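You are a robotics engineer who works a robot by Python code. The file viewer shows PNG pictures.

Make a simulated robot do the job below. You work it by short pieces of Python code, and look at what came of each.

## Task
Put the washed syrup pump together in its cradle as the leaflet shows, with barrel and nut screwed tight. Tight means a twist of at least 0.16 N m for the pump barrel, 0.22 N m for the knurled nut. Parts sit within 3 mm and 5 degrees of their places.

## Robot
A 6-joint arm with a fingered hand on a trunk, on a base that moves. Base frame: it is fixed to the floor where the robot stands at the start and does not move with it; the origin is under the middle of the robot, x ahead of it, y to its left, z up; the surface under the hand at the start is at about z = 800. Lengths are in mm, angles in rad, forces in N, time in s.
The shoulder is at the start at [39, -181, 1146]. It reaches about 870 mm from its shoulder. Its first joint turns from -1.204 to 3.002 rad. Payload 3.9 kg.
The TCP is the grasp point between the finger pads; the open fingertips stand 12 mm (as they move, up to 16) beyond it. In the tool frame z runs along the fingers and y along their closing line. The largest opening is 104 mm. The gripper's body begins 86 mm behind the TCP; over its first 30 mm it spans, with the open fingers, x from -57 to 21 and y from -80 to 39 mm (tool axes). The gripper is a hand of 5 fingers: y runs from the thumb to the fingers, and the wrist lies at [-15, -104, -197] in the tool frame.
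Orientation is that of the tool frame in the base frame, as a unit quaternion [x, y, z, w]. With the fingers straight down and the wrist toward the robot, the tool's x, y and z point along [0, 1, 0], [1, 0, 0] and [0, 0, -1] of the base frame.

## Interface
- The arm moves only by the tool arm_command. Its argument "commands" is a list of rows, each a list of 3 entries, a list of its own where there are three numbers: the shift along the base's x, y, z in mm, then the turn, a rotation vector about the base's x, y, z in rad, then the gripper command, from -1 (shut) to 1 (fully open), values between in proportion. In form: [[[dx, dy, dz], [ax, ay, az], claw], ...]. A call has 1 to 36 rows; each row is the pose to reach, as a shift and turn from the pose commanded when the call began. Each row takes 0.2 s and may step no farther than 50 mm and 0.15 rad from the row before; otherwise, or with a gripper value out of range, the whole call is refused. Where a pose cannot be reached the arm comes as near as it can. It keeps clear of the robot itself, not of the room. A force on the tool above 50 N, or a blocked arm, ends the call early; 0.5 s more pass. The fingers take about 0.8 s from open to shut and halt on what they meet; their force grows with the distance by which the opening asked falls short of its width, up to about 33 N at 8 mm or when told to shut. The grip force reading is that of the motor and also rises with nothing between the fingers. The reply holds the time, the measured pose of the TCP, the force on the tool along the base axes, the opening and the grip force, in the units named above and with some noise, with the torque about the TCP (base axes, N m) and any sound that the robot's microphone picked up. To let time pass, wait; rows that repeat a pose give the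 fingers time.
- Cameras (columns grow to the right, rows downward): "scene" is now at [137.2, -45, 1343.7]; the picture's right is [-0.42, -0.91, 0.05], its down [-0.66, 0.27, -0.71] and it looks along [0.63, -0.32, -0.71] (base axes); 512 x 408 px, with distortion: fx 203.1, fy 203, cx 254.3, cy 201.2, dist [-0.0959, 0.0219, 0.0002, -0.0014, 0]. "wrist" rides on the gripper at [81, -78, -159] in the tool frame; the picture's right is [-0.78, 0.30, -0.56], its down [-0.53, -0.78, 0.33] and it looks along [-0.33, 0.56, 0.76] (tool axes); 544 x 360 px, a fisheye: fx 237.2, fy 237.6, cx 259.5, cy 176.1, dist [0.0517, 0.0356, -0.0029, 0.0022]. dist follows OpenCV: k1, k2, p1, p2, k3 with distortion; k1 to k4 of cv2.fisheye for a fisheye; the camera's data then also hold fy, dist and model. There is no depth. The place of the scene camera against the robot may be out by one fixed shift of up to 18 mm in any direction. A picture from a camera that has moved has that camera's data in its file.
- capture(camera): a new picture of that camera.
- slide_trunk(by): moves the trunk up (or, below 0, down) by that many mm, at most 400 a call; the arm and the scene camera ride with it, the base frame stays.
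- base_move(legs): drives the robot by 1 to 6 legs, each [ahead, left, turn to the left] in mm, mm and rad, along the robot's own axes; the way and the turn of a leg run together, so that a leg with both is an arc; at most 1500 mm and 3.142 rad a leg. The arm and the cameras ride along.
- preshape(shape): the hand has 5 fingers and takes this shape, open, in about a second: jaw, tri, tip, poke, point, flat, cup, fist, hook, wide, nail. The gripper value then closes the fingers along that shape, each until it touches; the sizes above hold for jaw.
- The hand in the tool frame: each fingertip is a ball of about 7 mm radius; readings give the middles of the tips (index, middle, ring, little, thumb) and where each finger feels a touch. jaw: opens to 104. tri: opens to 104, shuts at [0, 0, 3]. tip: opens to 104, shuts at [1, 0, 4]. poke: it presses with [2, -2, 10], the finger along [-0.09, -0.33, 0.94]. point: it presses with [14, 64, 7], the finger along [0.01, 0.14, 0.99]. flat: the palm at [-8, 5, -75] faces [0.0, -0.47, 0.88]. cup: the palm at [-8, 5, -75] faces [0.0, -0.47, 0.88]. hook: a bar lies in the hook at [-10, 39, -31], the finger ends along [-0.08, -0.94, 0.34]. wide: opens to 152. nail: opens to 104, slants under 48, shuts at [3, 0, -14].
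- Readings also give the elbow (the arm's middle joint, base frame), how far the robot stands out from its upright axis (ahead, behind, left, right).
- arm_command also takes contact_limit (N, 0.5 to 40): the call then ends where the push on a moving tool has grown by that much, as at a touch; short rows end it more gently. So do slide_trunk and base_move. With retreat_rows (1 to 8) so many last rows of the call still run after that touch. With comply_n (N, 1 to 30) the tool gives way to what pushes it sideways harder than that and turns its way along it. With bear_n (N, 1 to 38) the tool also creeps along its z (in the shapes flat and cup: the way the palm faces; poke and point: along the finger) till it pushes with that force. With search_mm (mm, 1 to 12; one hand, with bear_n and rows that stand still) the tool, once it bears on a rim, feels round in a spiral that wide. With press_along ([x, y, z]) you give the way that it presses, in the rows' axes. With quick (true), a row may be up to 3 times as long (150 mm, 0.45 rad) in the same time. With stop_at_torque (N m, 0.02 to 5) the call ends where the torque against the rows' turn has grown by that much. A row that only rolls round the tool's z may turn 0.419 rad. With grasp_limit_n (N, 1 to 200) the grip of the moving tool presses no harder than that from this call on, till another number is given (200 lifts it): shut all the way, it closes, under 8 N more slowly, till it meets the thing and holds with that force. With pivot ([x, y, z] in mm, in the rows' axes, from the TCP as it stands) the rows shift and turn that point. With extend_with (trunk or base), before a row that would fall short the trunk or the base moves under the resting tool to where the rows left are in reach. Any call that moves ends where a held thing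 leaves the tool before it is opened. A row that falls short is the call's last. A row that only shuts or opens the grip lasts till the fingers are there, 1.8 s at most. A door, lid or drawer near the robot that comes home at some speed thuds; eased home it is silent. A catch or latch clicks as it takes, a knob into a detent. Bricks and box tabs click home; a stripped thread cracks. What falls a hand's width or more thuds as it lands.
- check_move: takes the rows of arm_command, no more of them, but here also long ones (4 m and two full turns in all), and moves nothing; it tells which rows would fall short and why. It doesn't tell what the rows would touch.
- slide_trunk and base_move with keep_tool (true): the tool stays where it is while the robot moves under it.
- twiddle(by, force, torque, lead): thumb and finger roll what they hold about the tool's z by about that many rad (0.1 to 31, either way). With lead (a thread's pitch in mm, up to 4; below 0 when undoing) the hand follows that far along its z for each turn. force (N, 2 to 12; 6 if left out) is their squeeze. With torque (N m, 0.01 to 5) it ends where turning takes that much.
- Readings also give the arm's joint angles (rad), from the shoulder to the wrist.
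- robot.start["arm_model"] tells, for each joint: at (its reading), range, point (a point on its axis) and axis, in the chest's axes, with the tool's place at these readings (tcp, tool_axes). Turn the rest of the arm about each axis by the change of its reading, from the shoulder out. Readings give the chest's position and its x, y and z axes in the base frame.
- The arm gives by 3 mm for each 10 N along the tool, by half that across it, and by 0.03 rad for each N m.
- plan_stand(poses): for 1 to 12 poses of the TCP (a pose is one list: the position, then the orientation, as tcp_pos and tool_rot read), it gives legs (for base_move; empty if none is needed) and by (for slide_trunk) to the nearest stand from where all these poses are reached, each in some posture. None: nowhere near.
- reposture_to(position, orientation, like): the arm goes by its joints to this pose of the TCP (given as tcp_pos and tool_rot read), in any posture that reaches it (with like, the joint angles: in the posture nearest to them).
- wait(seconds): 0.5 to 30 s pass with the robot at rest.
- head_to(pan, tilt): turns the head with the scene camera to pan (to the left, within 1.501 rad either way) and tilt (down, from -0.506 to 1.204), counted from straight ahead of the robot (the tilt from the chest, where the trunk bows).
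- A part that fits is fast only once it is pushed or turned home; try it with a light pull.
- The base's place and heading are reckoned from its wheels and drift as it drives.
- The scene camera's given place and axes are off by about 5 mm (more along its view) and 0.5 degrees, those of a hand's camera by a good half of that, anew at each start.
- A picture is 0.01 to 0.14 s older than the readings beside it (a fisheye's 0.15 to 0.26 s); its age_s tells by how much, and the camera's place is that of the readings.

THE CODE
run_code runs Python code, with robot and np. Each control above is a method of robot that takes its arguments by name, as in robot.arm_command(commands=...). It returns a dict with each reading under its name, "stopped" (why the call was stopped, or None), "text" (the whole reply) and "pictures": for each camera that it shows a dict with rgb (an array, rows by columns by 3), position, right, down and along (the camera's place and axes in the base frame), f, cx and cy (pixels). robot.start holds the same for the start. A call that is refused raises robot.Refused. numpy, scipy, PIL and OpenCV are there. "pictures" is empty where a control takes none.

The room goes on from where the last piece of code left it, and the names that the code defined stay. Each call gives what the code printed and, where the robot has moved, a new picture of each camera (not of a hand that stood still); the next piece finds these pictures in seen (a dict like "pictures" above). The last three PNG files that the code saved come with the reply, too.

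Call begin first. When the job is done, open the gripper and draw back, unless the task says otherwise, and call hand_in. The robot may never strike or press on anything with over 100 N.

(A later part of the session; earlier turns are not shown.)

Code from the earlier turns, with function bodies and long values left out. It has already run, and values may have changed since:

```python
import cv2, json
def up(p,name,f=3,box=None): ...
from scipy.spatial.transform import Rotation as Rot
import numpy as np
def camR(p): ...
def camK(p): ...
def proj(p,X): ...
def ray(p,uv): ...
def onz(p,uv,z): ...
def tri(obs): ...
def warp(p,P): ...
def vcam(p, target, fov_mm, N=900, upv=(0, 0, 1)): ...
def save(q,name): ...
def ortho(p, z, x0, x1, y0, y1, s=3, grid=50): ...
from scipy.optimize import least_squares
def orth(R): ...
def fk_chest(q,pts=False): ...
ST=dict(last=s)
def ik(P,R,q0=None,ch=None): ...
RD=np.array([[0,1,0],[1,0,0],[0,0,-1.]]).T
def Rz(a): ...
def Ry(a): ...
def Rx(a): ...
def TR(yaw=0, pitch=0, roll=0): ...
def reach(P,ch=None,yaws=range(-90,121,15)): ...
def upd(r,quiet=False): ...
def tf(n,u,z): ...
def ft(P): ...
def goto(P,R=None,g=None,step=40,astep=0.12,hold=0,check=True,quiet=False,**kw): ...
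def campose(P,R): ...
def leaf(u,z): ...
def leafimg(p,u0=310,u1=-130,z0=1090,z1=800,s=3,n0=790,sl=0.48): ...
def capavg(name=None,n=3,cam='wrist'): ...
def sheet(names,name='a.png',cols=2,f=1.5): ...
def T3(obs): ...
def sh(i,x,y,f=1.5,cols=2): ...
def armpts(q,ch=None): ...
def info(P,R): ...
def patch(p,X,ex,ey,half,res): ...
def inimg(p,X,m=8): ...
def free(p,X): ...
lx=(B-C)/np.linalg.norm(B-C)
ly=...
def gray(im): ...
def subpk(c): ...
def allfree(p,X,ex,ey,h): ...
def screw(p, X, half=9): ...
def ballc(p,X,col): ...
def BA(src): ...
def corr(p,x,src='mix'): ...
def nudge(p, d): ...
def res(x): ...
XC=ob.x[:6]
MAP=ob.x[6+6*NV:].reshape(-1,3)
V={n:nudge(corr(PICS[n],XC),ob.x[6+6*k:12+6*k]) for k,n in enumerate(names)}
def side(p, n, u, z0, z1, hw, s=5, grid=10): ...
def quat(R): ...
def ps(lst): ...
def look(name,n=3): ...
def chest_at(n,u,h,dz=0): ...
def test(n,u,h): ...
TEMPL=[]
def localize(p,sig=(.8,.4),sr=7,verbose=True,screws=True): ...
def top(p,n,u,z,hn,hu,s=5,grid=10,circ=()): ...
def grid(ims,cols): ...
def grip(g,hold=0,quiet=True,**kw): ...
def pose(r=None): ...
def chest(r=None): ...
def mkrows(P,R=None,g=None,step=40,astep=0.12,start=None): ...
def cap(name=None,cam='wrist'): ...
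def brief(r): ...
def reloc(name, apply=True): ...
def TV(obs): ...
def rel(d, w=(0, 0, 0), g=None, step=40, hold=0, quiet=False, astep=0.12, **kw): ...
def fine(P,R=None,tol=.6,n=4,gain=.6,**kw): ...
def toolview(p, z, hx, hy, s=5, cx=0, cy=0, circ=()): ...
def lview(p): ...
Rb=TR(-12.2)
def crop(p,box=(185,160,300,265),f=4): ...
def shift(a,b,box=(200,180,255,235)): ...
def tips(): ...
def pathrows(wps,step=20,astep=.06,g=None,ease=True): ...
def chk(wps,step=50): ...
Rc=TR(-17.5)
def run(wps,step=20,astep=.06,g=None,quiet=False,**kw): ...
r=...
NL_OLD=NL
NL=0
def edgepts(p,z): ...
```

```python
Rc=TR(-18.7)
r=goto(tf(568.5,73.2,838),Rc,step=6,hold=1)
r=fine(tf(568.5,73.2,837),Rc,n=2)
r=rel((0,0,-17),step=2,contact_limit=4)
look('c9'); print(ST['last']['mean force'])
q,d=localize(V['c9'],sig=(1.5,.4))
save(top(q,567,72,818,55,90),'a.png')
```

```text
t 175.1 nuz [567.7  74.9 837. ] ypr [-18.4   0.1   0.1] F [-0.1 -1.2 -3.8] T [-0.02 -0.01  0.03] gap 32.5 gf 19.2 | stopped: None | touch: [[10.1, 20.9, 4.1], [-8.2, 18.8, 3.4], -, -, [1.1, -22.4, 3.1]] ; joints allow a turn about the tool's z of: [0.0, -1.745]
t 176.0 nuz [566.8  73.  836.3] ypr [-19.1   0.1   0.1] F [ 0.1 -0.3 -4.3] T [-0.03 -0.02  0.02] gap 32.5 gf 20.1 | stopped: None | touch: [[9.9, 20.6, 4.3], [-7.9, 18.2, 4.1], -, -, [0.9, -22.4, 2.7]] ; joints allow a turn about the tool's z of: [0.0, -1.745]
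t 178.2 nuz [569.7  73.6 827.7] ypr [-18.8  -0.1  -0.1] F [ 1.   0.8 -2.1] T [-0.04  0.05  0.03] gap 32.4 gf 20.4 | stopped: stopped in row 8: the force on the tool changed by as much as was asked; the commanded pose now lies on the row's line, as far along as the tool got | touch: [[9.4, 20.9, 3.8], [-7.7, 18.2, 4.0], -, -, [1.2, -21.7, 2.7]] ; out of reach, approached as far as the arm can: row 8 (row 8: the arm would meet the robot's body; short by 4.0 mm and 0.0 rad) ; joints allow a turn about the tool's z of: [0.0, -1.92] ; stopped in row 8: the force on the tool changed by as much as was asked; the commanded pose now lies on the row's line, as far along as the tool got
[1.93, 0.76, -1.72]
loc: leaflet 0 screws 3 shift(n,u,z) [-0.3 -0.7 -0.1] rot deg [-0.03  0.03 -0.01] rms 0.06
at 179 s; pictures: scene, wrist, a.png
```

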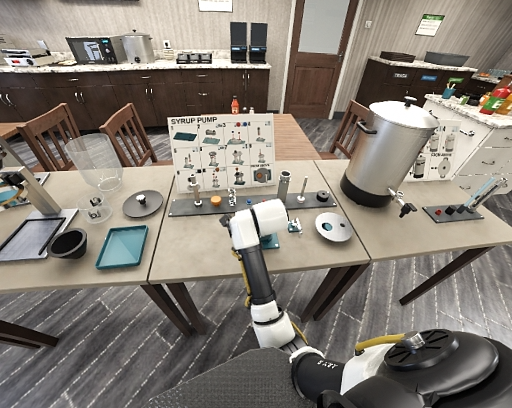

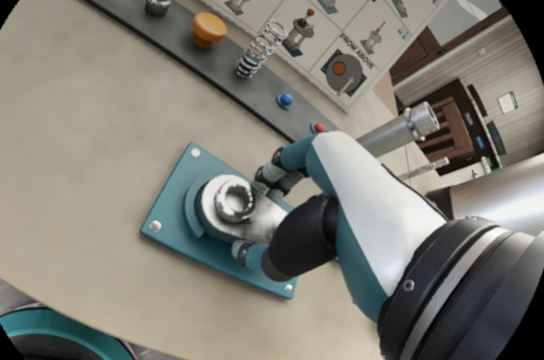

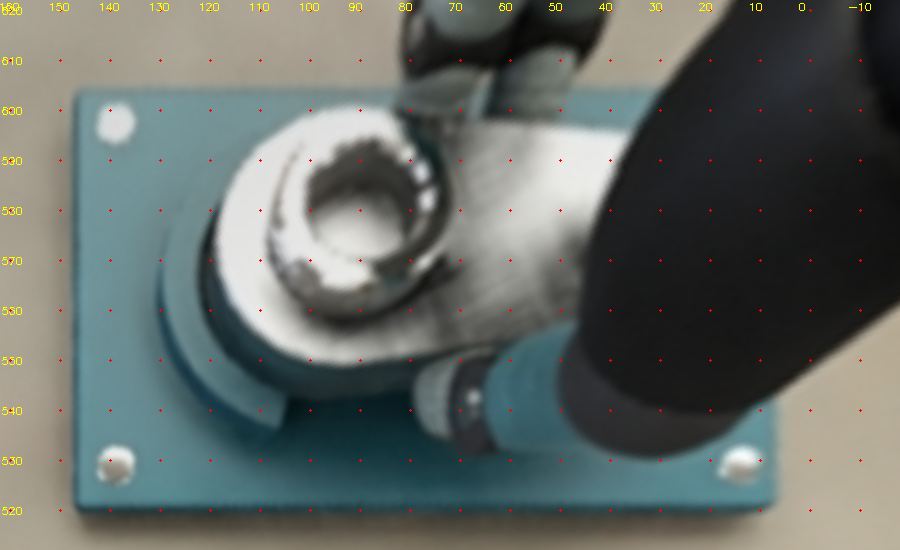

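```python
def F(sec=.6):
    r=upd(robot.wait(seconds=sec),True); return ft(ST['oR']@np.array(r['mean force'])).round(2)
r=rel((0.5,2,0),step=1,hold=1); print(F())
look('c10'); q,d=localize(V['c10'],sig=(1.5,.4))
save(grid([top(q,567,72,830,45,80,circ=[(566.7,97.7,23.5),(566.7,37.7,15.7)]),toolview(V['c10'],-7,42,35,s=8,cx=12,circ=[(24.6,-2.1,23.5)])],2),'a.png')
up(cap(None,'scene'),'b.png',8,(220,200,310,270))
```

```text
t 179.6 nuz [568.8  75.8 827.7] ypr [-18.8  -0.1  -0.1] F [ 0.5  0.1 -1.9] T [-0.07  0.03  0.01] gap 32.1 gf 19.9 | stopped: None | touch: [[7.9, 20.7, 4.2], [-9.1, 18.9, 4.1], -, -, [1.3, -22.7, 3.3]] ; joints allow a turn about the tool's z of: [0.0, -1.92]
[ 0.71 -0.43 -2.19]
loc: leaflet 0 screws 3 shift(n,u,z) [-0.5 -0.4 -0.2] rot deg [ 0.01  0.01 -0.04] rms 0.08
at 181 s; pictures: scene, wrist, a.png, b.png
```

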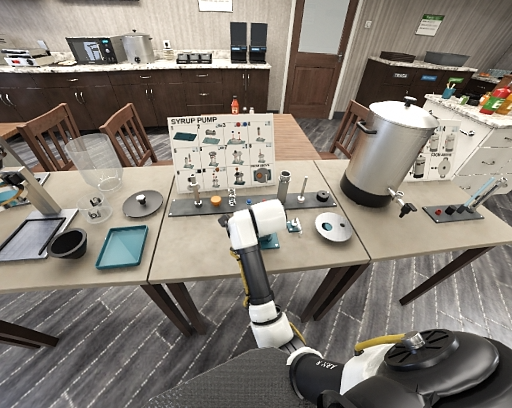

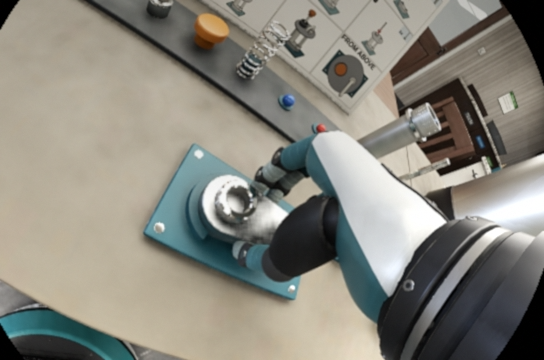

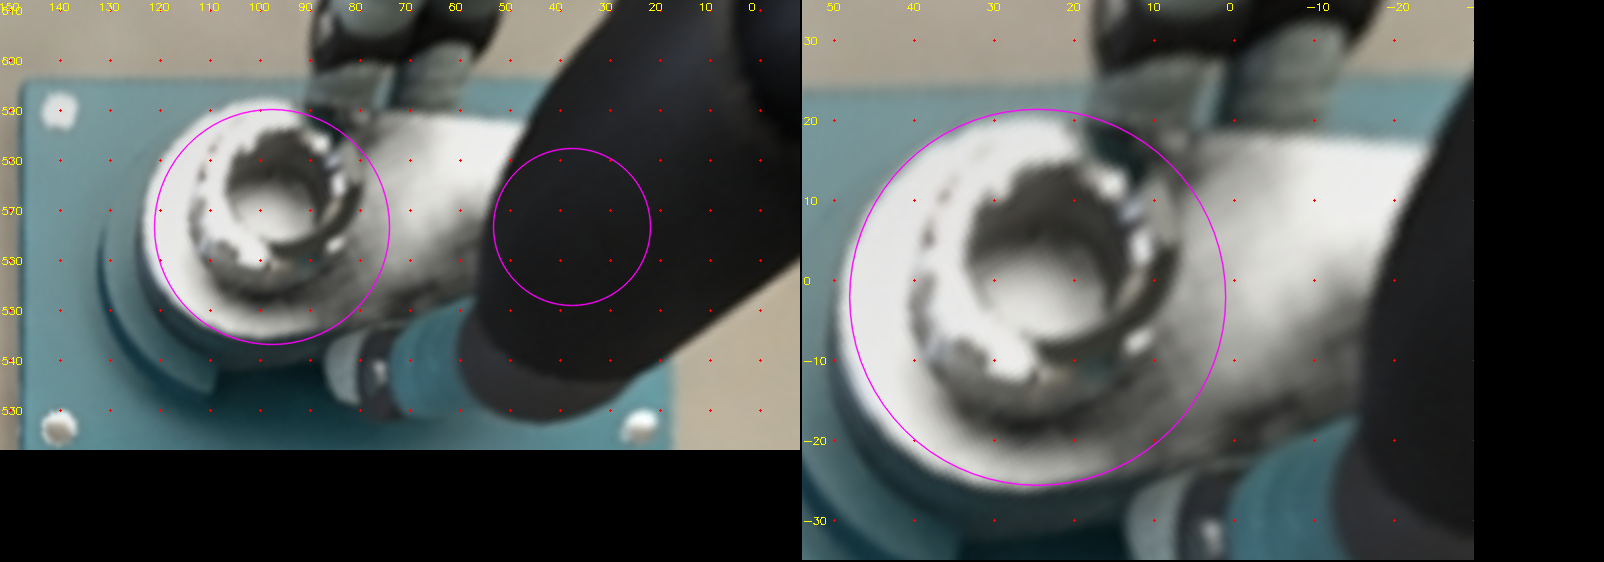

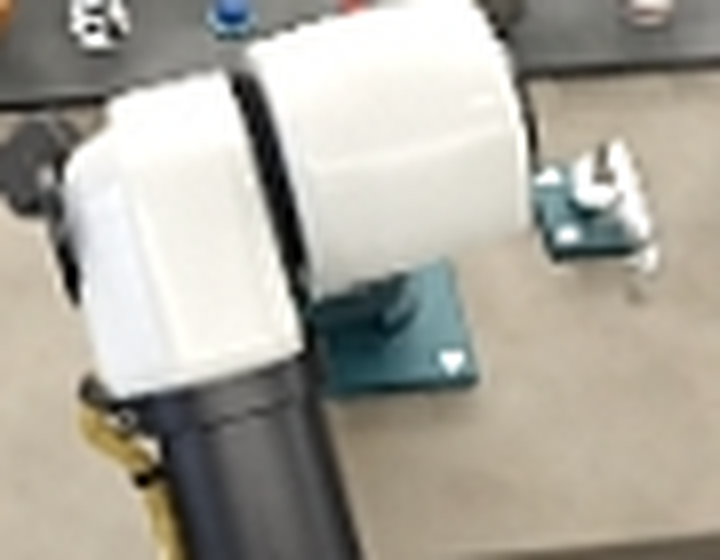

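```python
def FT(n=4):
    Fs=[];Ts=[]
    for i in range(n):
        r=upd(robot.wait(seconds=.5),True); Fs.append(r['mean force']); Ts.append(r['torque'])
    return ft(ST['oR']@np.mean(Fs,0)).round(2),ft(ST['oR']@np.mean(Ts,0)).round(3)
print(FT())
r=rel((-0.7,-1,0),(0,0,2),pivot=tf(-1,24,0).tolist(),hold=1); print(FT())
```

```text
(array([-0.01, -0.47, -4.1 ]), array([0.002, 0.011, 0.007]))
t 183.3 nuz [568.4  73.9 826.4] ypr [-16.8   0.   -0.2] F [-0.9  1.4 -3.4] T [ 0.03  0.02 -0.06] gap 32.3 gf 19.9 | stopped: None | touch: [[9.2, 22.0, 3.9], [-7.3, 19.7, 3.7], -, -, [0.9, -22.4, 3.1]] ; joints allow a turn about the tool's z of: [0.175, -1.745]
(array([-0.63,  1.8 , -3.98]), array([ 0.006, -0.003, -0.032]))
at 185 s; pictures: scene, wrist
```

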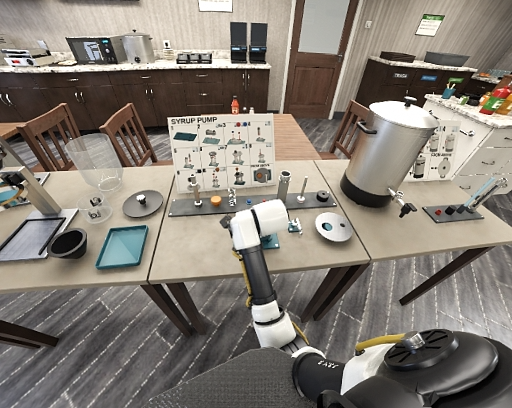

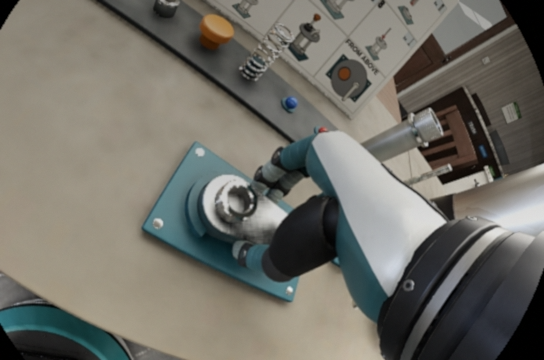

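```python
r=rel((0.4,0.8,0),(0,0,-1.3),pivot=tf(-1,24,0).tolist(),hold=1)
r=rel((0,0,-5),step=1.5,contact_limit=5,hold=1); print(FT(2))
r=grip(-.15,quiet=False); r=grip(.2,quiet=False)
r=rel((5,0,60),step=15,hold=1)
look('c11'); q,d=localize(V['c11'],sig=(1.5,.4)); V['c11']=q
save(top(q,567,72,830,45,80,circ=[(566.7,97.7,23.5),(566.7,37.7,15.7)]),'a.png')
```

```text
t 185.8 nuz [568.7  74.  826.1] ypr [-18.    0.   -0.2] F [-1.2  0.7 -4.2] T [-0.01  0.01 -0.05] gap 31.7 gf 20.1 | stopped: None | touch: [[9.6, 20.2, 4.1], [-8.2, 18.8, 3.6], -, -, [0.0, -21.6, 2.8]] ; joints allow a turn about the tool's z of: [0.0, -1.92]
t 187.0 nuz [568.9  73.6 825.1] ypr [-18.    0.   -0.2] F [-1.1  0.7 -3.3] T [ 0.02 -0.   -0.04] gap 31.7 gf 20.0 | stopped: None | touch: [[10.2, 20.8, 4.9], [-7.9, 19.4, 4.0], -, -, [0.4, -21.9, 3.0]] ; joints allow a turn about the tool's z of: [0.0, -1.92]
(array([-0.88,  0.33, -2.81]), array([ 0.018,  0.011, -0.025]))
t 189.3 nuz [569.6  75.7 823.3] ypr [-17.9  -0.1  -0.1] F [0.5 0.6 0.2] T [-0.   -0.03 -0.01] gap 44.7 gf 0.1 | stopped: None | mean force: [-0.01, 0.1, -0.77] ; joints allow a turn about the tool's z of: [0.0, -1.92]
t 190.1 nuz [569.6  75.5 823.2] ypr [-17.9  -0.1  -0.1] F [ 0.5 -0.5  0.4] T [-0.01 -0.01 -0.02] gap 61.7 gf 0.2 | stopped: None | mean force: [0.26, 0.05, -0.06] ; joints allow a turn about the tool's z of: [0.0, -1.92]
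t 191.5 nuz [571.   74.5 885.9] ypr [-17.9   0.1  -0.1] F [-0.3  1.3 -0.2] T [-0.01 -0.   -0.03] gap 61.8 gf 0.0 | stopped: None | joints allow a turn about the tool's z of: [0.175, -1.745]
loc: leaflet 0 screws 3 shift(n,u,z) [ 0.2 -1.6  0.8] rot deg [-0.01 -0.01 -0.11] rms 0.13
at 192 s; pictures: scene, wrist, a.png
```

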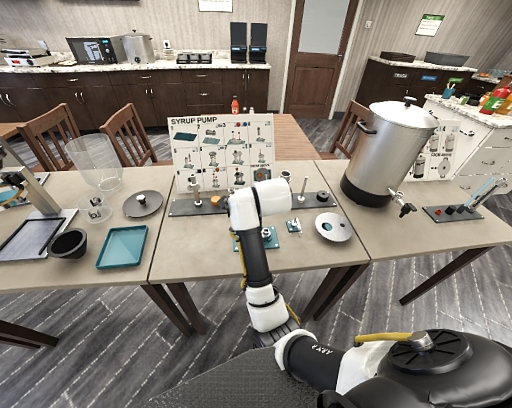

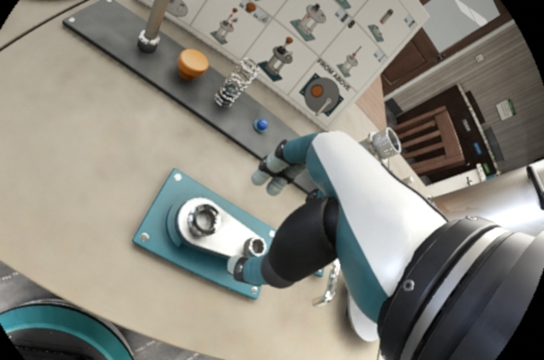

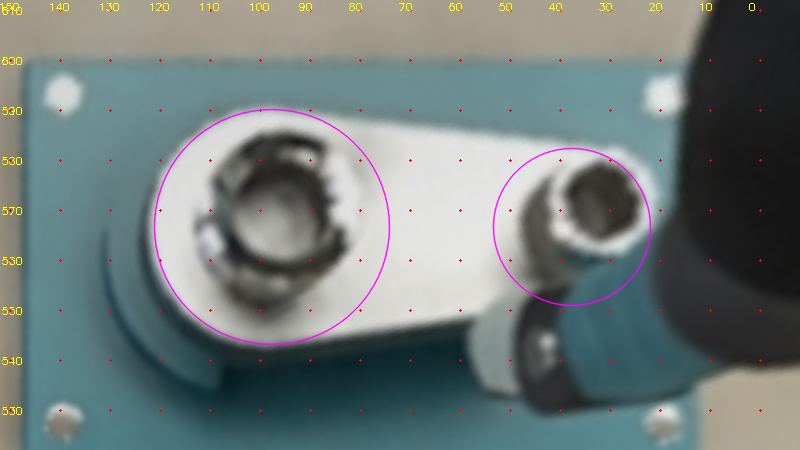

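```python
r=rel((25,-30,20),step=20)
r=upd(robot.slide_trunk(by=70)); print(r['trunk travel left (down, up)'],r['robot x, y, heading'])
upd(robot.preshape(shape='tip'),True); ST['g']=1
for nm,n,u,z,yaw,pit in [('d1',600,10,975,-17,0),('d2',590,0,890,-17,0),('d3',620,20,880,-17,40),('d4',600,40,890,30,0),('d5',620,20,890,-55,0)]:
    r=goto(tf(n,u,z),TR(yaw,pit),g=-.3,hold=1,quiet=True)
    if r is None: continue
    look(nm); V[nm],d=localize(V[nm],sig=(1.5,.4))
sheet(['d1','d2','d3','d4','d5'])
```

```text
t 193.1 nuz [598.8  44.9 903.8] ypr [-17.9  -0.1  -0.1] F [-0.3  0.4 -0.5] T [-0.02 -0.02  0.02] gap 61.8 gf 0.0 | stopped: None | joints allow a turn about the tool's z of: [1.222, -1.745]
t 194.5 nuz [597.7  44.6 972.2] ypr [-17.9   0.3  -0.2] F [ 1.  -0.7 -0.4] T [-0.02 -0.01  0.01] gap 61.8 gf 0.1 | stopped: None | 
[-351.0, 106.0] [80.3, 139.0, 0.003]
loc: leaflet 0 screws 4 shift(n,u,z) [-0.2 -0.6  0.6] rot deg [-0.02 -0.   -0.03] rms 0.08
loc: leaflet 0 screws 4 shift(n,u,z) [ 0.2 -0.6  0.3] rot deg [ 0.   -0.   -0.12] rms 0.09
loc: leaflet 0 screws 2 shift(n,u,z) [ 0.2  0.1 -0.3] rot deg [-0.    0.03 -0.08] rms 0.09
loc: leaflet 0 screws 4 shift(n,u,z) [ 0.   0.1 -0.1] rot deg [-0.01  0.   -0.08] rms 0.08
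loc: leaflet 0 screws 3 shift(n,u,z) [-0.1 -0.7  0.3] rot deg [-0.04  0.   -0.06] rms 0.1
at 208 s; pictures: scene, wrist, a.png
```

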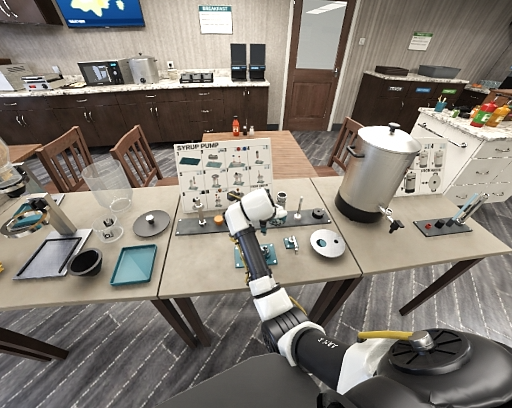

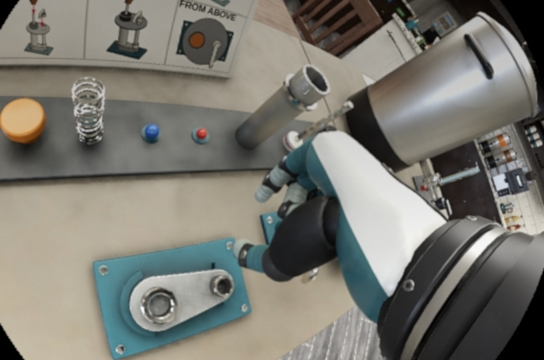

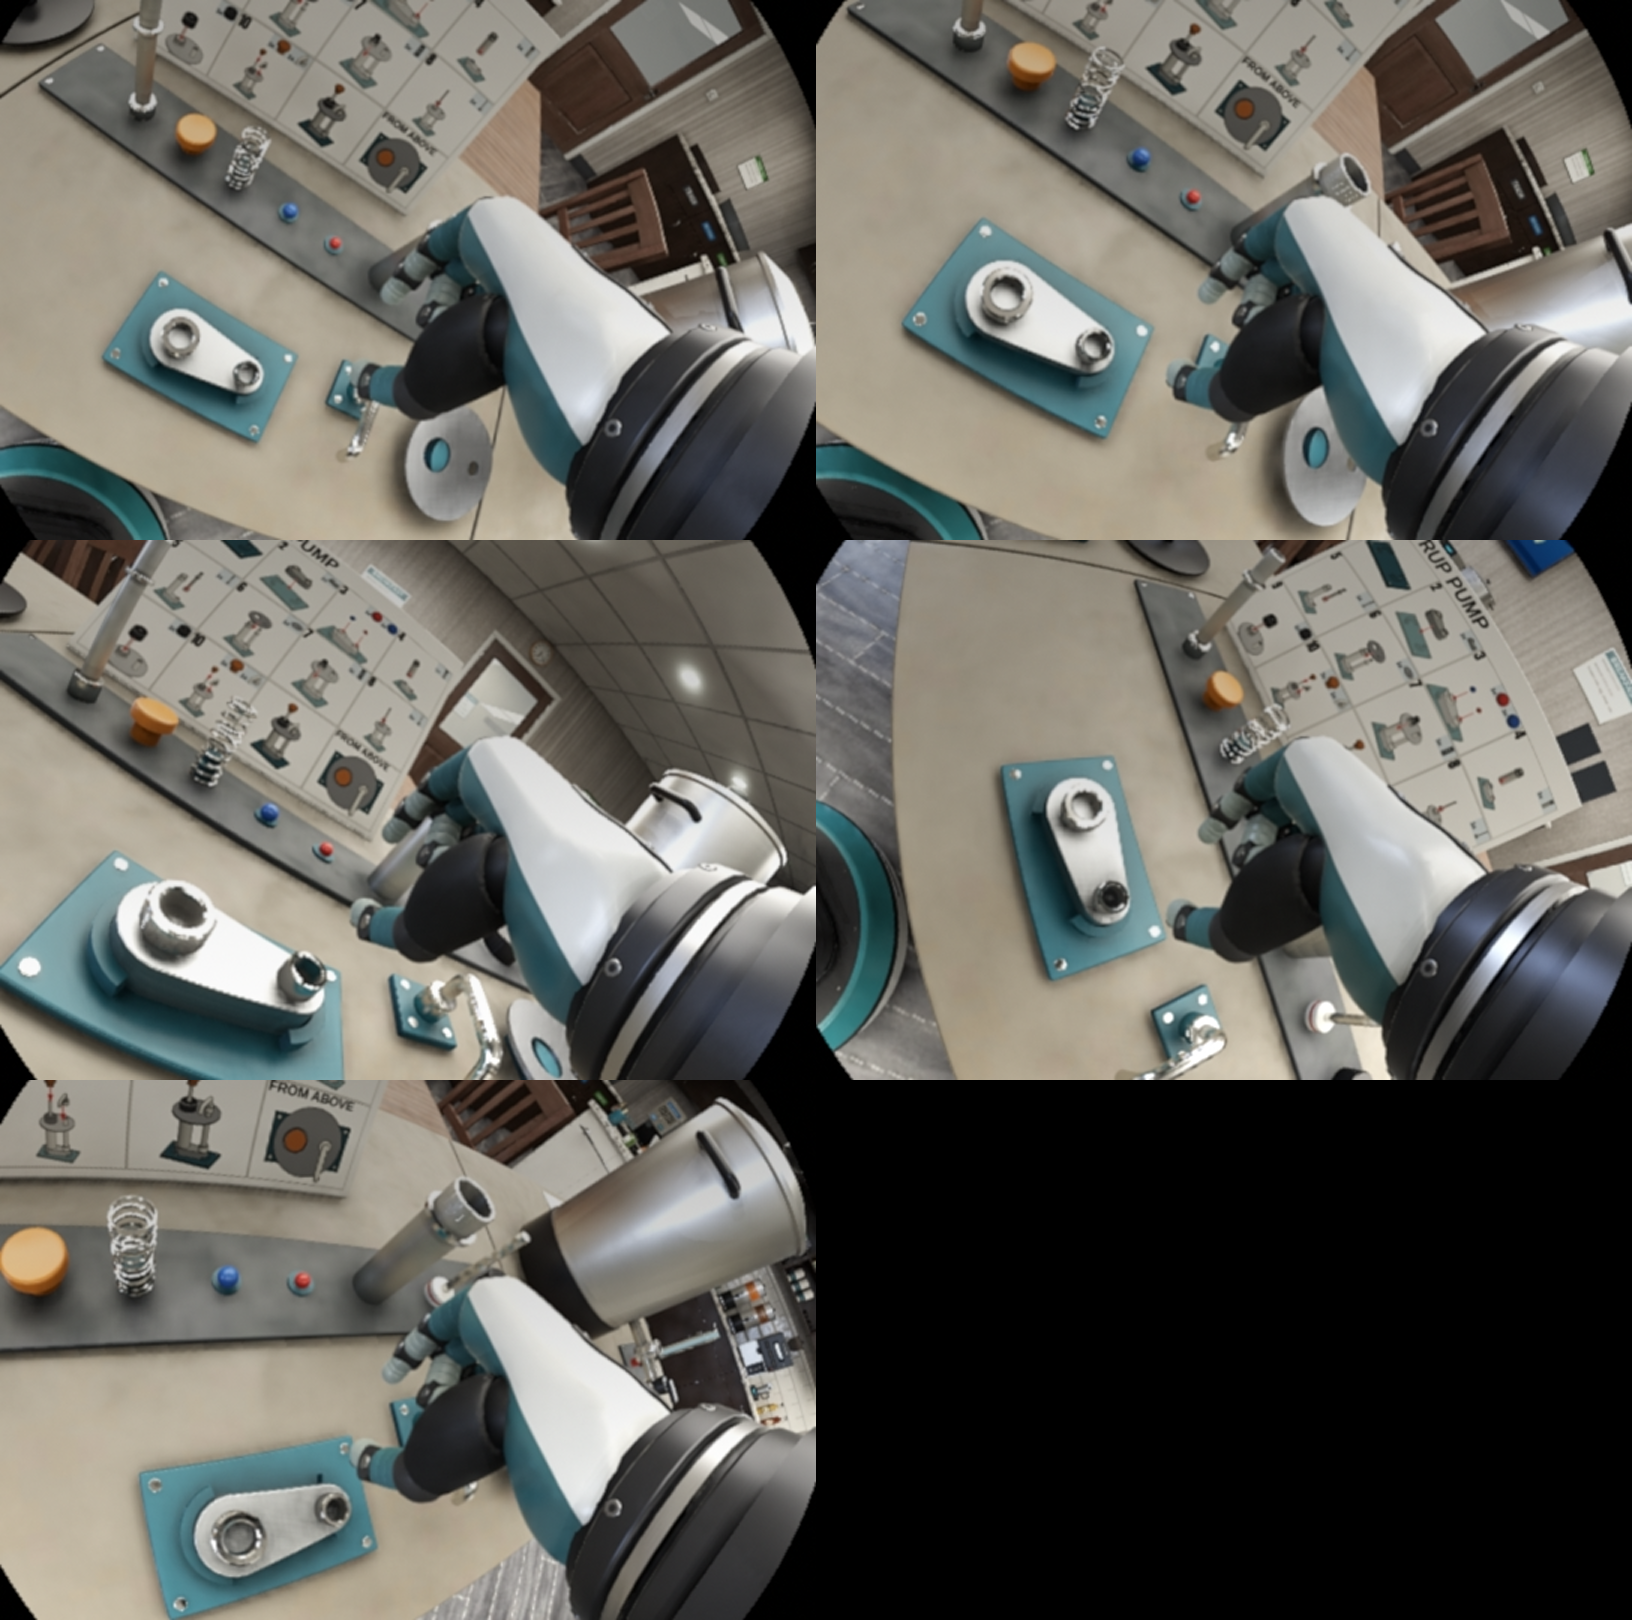

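```python
MAP0=MAP.copy(); lx0,ly0=lx.copy(),ly.copy()
cen=tf(890,115,0)
def lset(x):
    global MAP,lx,ly
    Rr=Rz(x[2]); MAP=MAP0.copy(); MAP[:NL_OLD]=(MAP0[:NL_OLD]-cen)@Rr.T+cen+tf(x[0],x[1],0); lx=Rr@lx0; ly=Rr@ly0
xl=np.array([17,30,2.5])
for it in range(3):
    lset(xl); O=[]
    for n in ('d1','d2','d3','d4'):
        q=V[n]
        for i in range(NL_OLD):
            if not all(inimg(q,MAP[i]+a*16*lx+b*16*ly,3) for a in(-1,1) for b in (-1,1)): continue
            d,mx=subpk(cv2.matchTemplate(gray(patch(q,MAP[i],lx,ly,16+(12 if it==0 else 4),.5)),TEMPL[i],cv2.TM_CCOEFF_NORMED))
            if mx>.9: O.append((n,i,proj(q,MAP[i]+.5*(d[0]*lx+d[1]*ly))[0]))
    def f(x):
        lset(x); return np.concatenate([proj(V[n],MAP[i])[0]-uv for n,i,uv in O])
    o=least_squares(f,xl,loss='soft_l1',f_scale=.4); xl=o.x; print(len(O),xl,np.sqrt(np.mean(o.fun**2)))
lset(xl); NL=NL_OLD
for n in ('d1','d2','d3','d4','d5'): V[n],d=localize(V[n])
save(grid([top(V[n],567,68,842,24,52,7,circ=[(566.7,97.7,14.5),(566.7,97.7,9.5),(566.7,37.7,9.5),(566.7,37.7,7)]) for n in ('d1','d2','d3','d4','d5','c11')],2),'a.png')
save(np.hstack([side(V['d3'],566.7,u,800,865,35,10) for u in (97.7,37.7)]),'b.png')
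```

```text
313 [17.747 37.253  3.086] 0.17206661950406893
310 [17.75  37.254  3.079] 0.17114397156279879
310 [17.75  37.254  3.079] 0.1709864694389309
loc: leaflet 58 screws 4 shift(n,u,z) [-0.1 -0.1  0.1] rot deg [ 0.03 -0.01  0.01] rms 0.07
loc: leaflet 23 screws 4 shift(n,u,z) [ 0.1 -0.   0. ] rot deg [ 0.    0.02 -0.  ] rms 0.08
loc: leaflet 119 screws 2 shift(n,u,z) [-0.5 -0.2  0.5] rot deg [-0.   -0.01 -0.  ] rms 0.1
loc: leaflet 110 screws 4 shift(n,u,z) [ 0.1  0.1 -0. ] rot deg [-0.01  0.01  0.  ] rms 0.08
loc: leaflet 9 screws 3 shift(n,u,z) [ 0.2  0.1 -0.2] rot deg [-0.01  0.05  0.03] rms 0.13
at 208 s; pictures: a.png, b.png
```

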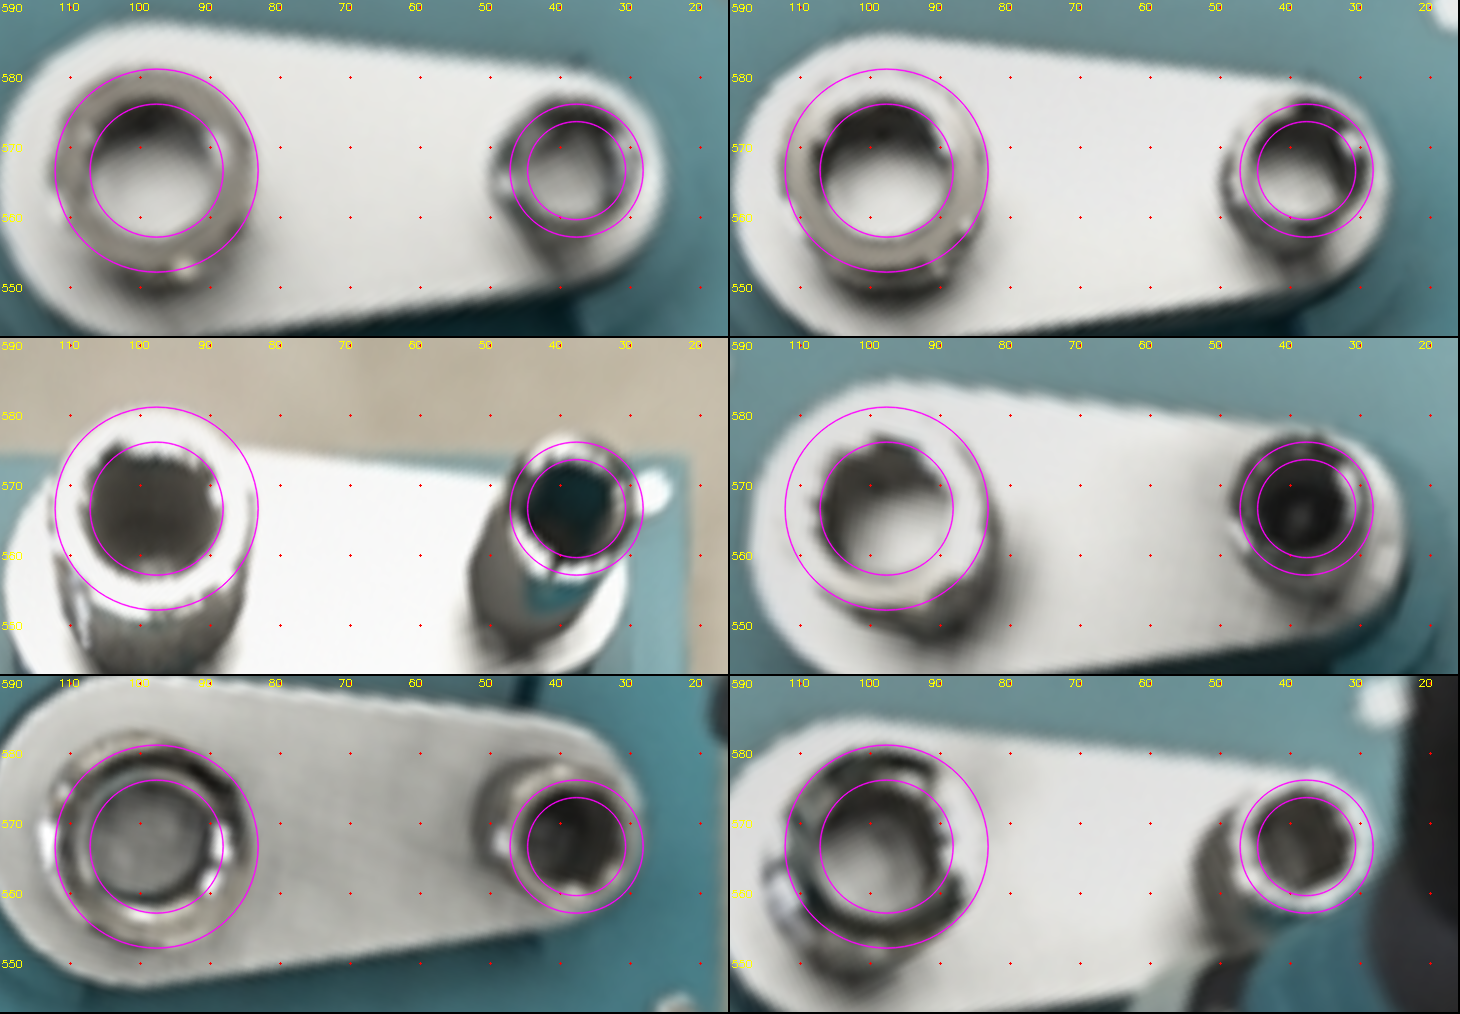

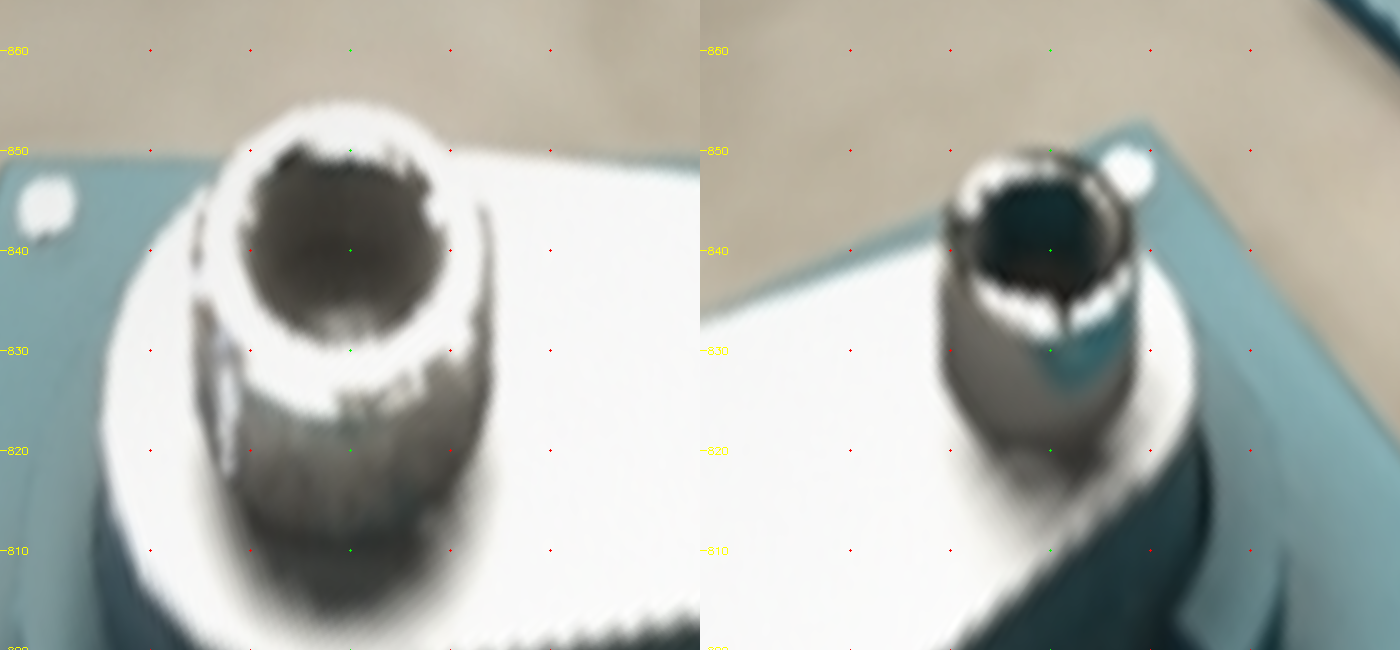

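```python
QC=corr(campose(np.zeros(3),np.eye(3)),XC,'cam'); CPc=QC['position']; CRc=camR(QC)
def truepose(q):
    R=camR(q)@CRc.T; return q['position']-R@CPc,R
def see(name,verbose=True):
    look(name); q,d=localize(V[name],verbose=verbose); V[name]=q
    P,R=truepose(q); e=Rot.from_matrix(R@RD.T).as_euler('ZYX',degrees=True)*[1,-1,1]
    if verbose: print('  seen tcp',ft(P).round(1),'ypr',e.round(2),'minus reading',ft(P-pose()[0]).round(1))
    return P,R
BLUE=tf(736.9,77.2,816); RED=tf(736.7,17.2,814.5)
for col,X in (('b',BLUE),('r',RED)):
    o=[(V[n],ballc(V[n],X,col)[0]) for n in ('d1','d2','d3','d5','v8','v9','v14','v15','v16')]
    Xn,e=tri(o); print(col,ft(Xn),np.abs(e).max())
def gg(mm): return float(np.clip(mm/52-1+0.02,-1,1))
R=TR(-17.5)
r=goto(tf(640,70,900),R,g=gg(30))
r=run([(tf(730,77,890),R),(tf(736.9,77.2,842),R)],step=15)
P,Rr=see('e1'); tips()
save(grid([top(V['e1'],737,77,816,35,35,8,circ=[(736.9,77.2,8)]),toolview(V['e1'],3.5,35,35,8),side(V['d3'],736.8,77.2,800,835,20,14),side(V['d3'],736.8,17.2,800,835,20,14)],2),'a.png')
```

```text
b [736.98   77.317 816.26 ] 0.2
r [736.819  17.255 815.667] 0.2
t 210.0 nuz [639.7  70.9 899.7] ypr [-17.5  -0.2  -0. ] F [0.  0.9 0.5] T [-0.04  0.02 -0.01] gap 32.3 gf 0.0 | stopped: None | joints allow a turn about the tool's z of: [1.571, -1.92]
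t 213.1 nuz [736.   75.9 842.8] ypr [-17.5   0.3   0.4] F [ 0.1  0.6 -0.2] T [0.   0.02 0.  ] gap 32.3 gf 0.0 | stopped: None | joints allow a turn about the tool's z of: [1.222, -1.222]
loc: leaflet 40 screws 1 shift(n,u,z) [-0.3  0.3 -0.8] rot deg [0.04 0.04 0.04] rms 0.15
  seen tcp [736.7  75.7 840.8] ypr [-17.33   0.26   0.37] minus reading [ 0.4  0.1 -1.9]
   tips [-0.4 22.7  4.2] [ -9.4  -4.6 -47.4] [  0.2 -22.3   2.7] gap 32.3 gf 0.1
at 214 s; pictures: scene, wrist, a.png
```

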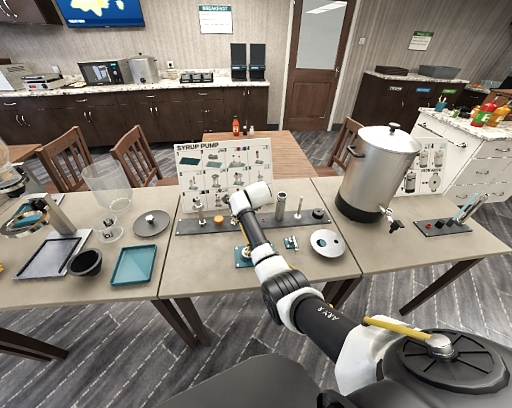

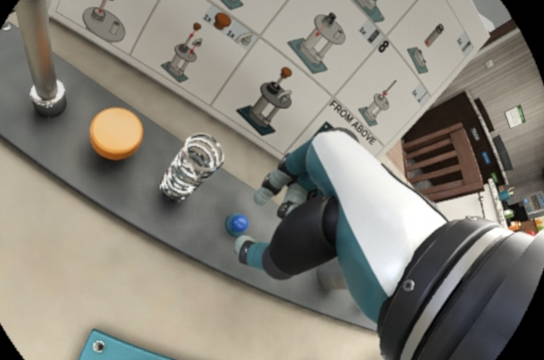

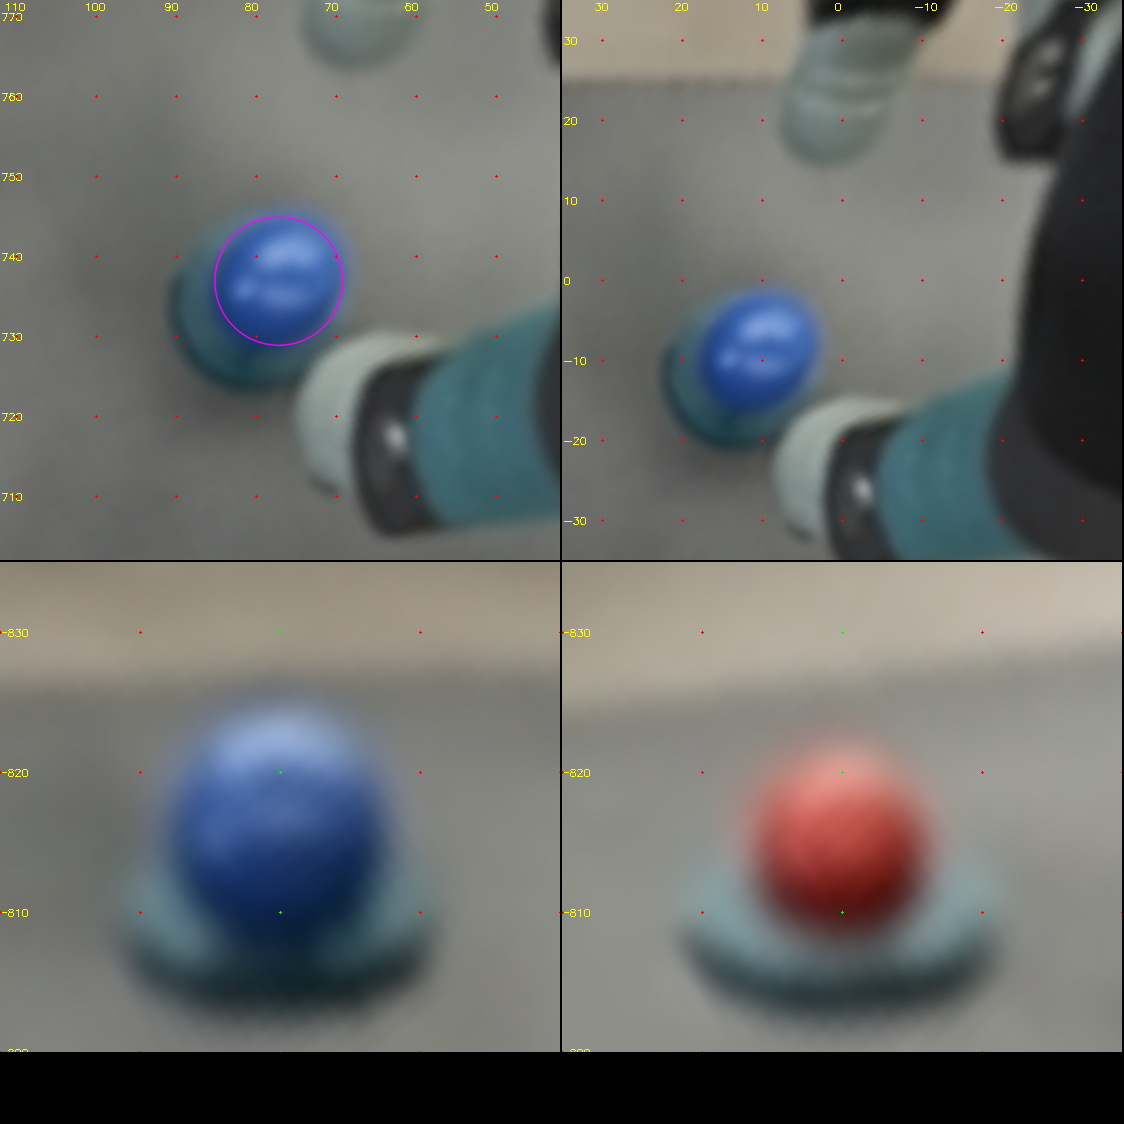

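```python
r=rel((0.2,1.0,-14),step=7,hold=1)
r=rel((0,0,-13),step=1.2,contact_limit=2)
print(FT(2)); P,Rr=see('e2'); tips()
save(toolview(V['e2'],3.5,35,35,10),'a.png')
```

```text
t 214.5 nuz [736.7  78.3 828. ] ypr [-17.5   0.1   0.3] F [ 0.2 -0.  -0.2] T [0.01 0.   0.03] gap 32.3 gf 0.0 | stopped: None | joints allow a turn about the tool's z of: [1.047, -1.222]
t 216.8 nuz [737.1  77.  820.3] ypr [-17.4   0.2   0.4] F [0.7 0.5 0.5] T [-0.01 -0.    0.01] gap 32.4 gf 0.0 | stopped: stopped in row 9: the force on the tool changed by as much as was asked; the commanded pose now lies on the row's line, as far along as the tool got | touch: [[2.8, 23.9, 12.3], -, -, -, -] ; joints allow a turn about the tool's z of: [1.047, -1.047] ; stopped in row 9: the force on the tool changed by as much as was asked; the commanded pose now lies on the row's line, as far along as the tool got
(array([-0.14, -0.  ,  0.24]), array([ 0.006, -0.003, -0.01 ]))
loc: leaflet 31 screws 0 shift(n,u,z) [-0.5 -0.7 -0.3] rot deg [-0.05  0.05 -0.03] rms 0.06
  seen tcp [737.   76.8 820.1] ypr [-17.36   0.13   0.36] minus reading [-0.3 -0.8 -0.3]
   tips [-0.4 22.7  4.2] [ -9.4  -4.6 -47.4] [  0.2 -22.3   2.7] gap 32.4 gf 0.0
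at 218 s; pictures: scene, wrist, a.png
```

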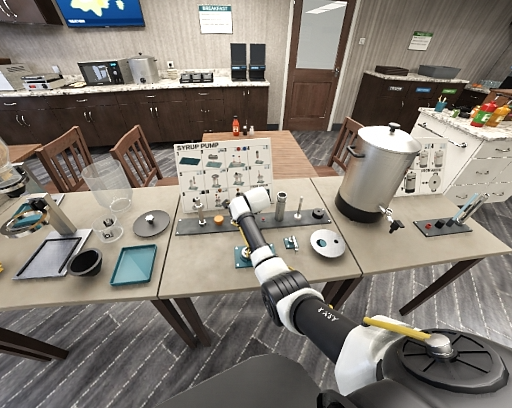

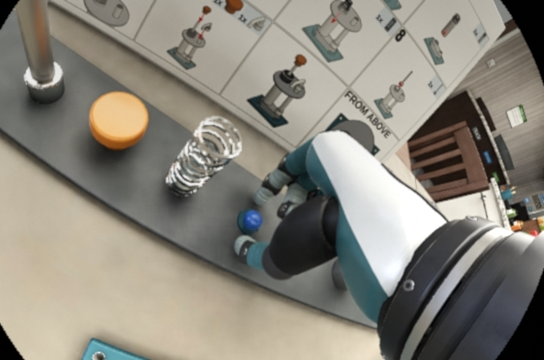

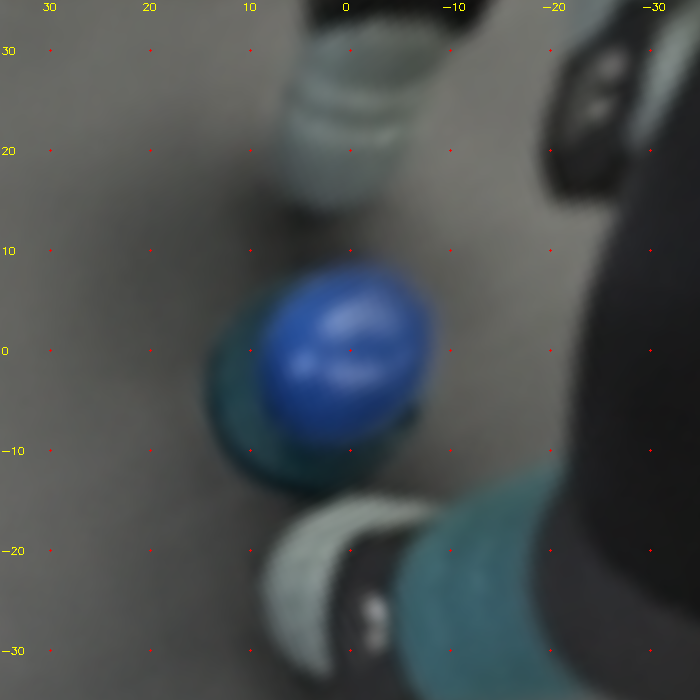

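```python
r=rel((0,0,0.6),hold=1,quiet=True)
r=grip(-1,hold=3,quiet=False,grasp_limit_n=4); tips()
look('e3')
r=rel((0,0,3),step=1.5,hold=2); look('e4'); tips()
save(grid([toolview(V[n],3.5,30,30,8) for n in ('e3','e4')],2),'a.png')
```

```text
t 220.8 nuz [737.7  76.1 820.8] ypr [-17.5   0.3   0.4] F [1.2 0.7 2.5] T [-0.01 -0.01 -0.02] gap 9.8 gf 3.4 | stopped: None | mean force: [0.45, -0.27, 0.98] ; touch: [[0.7, 6.5, 5.2], -, -, -, [-0.5, -9.4, 3.6]] ; joints allow a turn about the tool's z of: [1.047, -1.222]
   tips [ 1.6 11.3  4.3] [ -9.4  -3.  -54. ] [  0.3 -14.6   3.4] gap 9.8 gf 3.4
t 222.2 nuz [738.   77.4 821.6] ypr [-17.4   0.    0.4] F [-0.5 -0.3 -0.2] T [ 0.02 -0.    0.  ] gap 10.0 gf 3.9 | stopped: None | mean force: [0.32, -0.16, 0.32] ; touch: [[0.9, 5.9, 4.6], -, -, -, [0.2, -9.3, 2.9]] ; joints allow a turn about the tool's z of: [1.047, -1.222]
   tips [ 1.6 11.3  4.3] [ -9.   -3.  -54.7] [  0.3 -14.6   3.4] gap 10.0 gf 3.9
at 223 s; pictures: scene, wrist, a.png
```

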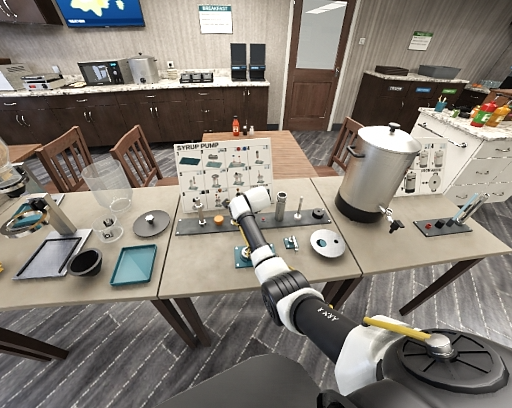

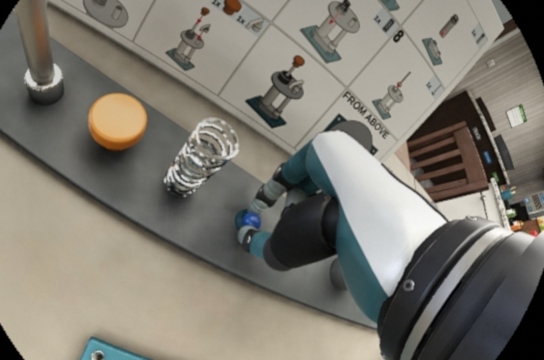

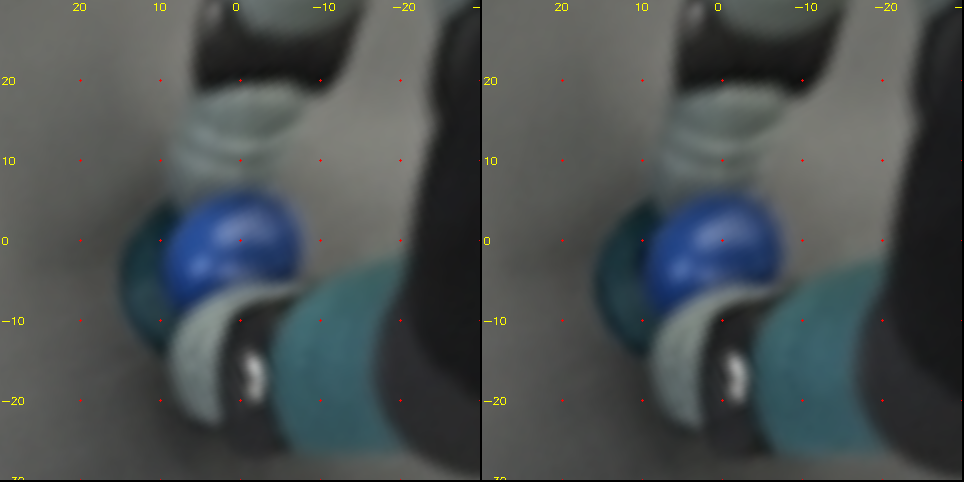

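```python
r=rel((0,0,4),step=2,hold=2); upd(robot.wait(seconds=3)); look('e5'); tips()
bx=(238,205,266,228)
sft=shift(V['e4'],V['e5'],bx); print(sft)
ims=[toolview(V[n],3.5,30,30,8) for n in ('e4','e5')]
if sft[0] is not None and np.abs(sft[0]).max()<1 and ST['last']['finger_gap']>8:
    r=run([(tf(737,77,835),R),(tf(640,85,840),R),(tf(610,92,864),R),(tf(568.5,97.6,862),R)],step=10)
    P,Rr=see('e6'); tips(); ims.append(toolview(V['e6'],3.5,30,30,8))
save(grid(ims,3),'a.png')
```

```text
t 223.8 nuz [737.3  76.9 826.8] ypr [-17.4   0.2   0.4] F [ 0.1  0.  -0.1] T [ 0.01  0.   -0.02] gap 10.0 gf 4.2 | stopped: None | mean force: [0.08, 0.25, -0.15] ; touch: [[0.7, 5.6, 5.5], -, -, -, [1.1, -9.2, 3.6]] ; joints allow a turn about the tool's z of: [1.047, -1.222]
t 226.8 nuz [737.2  76.8 826.8] ypr [-17.4   0.2   0.4] F [-0.5  0.8  0.2] T [-0.03  0.01  0.01] gap 10.5 gf 3.6 | stopped: None | mean force: [0.01, 0.02, 0.06] ; touch: [[0.1, 4.7, 4.9], -, -, -, [1.2, -8.7, 3.0]]
   tips [ 1.6 11.3  4.3] [ -9.   -3.  -54.7] [  0.7 -13.5   3.3] gap 10.5 gf 4.5
(array([-0.62, -0.25]), 0.96)
t 231.9 nuz [572.4  98.  862.3] ypr [-17.5   0.1  -0.1] F [-0.6  0.2  0.5] T [-0.01 -0.01  0.01] gap 9.0 gf 4.1 | stopped: None | touch: [[0.9, 5.8, 5.2], -, -, -, [1.2, -9.2, 4.5]] ; out of reach, approached as far as the arm can: row 22 (row 22: the arm would meet the robot's body; short by 4.0 mm and 0.0 rad) ; joints allow a turn about the tool's z of: [0.0, -1.92]
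loc: leaflet 40 screws 3 shift(n,u,z) [-0.5 -1.1 -0.2] rot deg [ 0.03 -0.02 -0.06] rms 0.09
  seen tcp [571.8  96.3 862.2] ypr [-17.37   0.14  -0.09] minus reading [-0.5 -1.  -0.6]
   tips [ 1.6 11.3  4.3] [ -9.   -3.  -54.7] [  1.1 -14.1   2.8] gap 9.0 gf 4.3
at 232 s; pictures: scene, wrist, a.png
```

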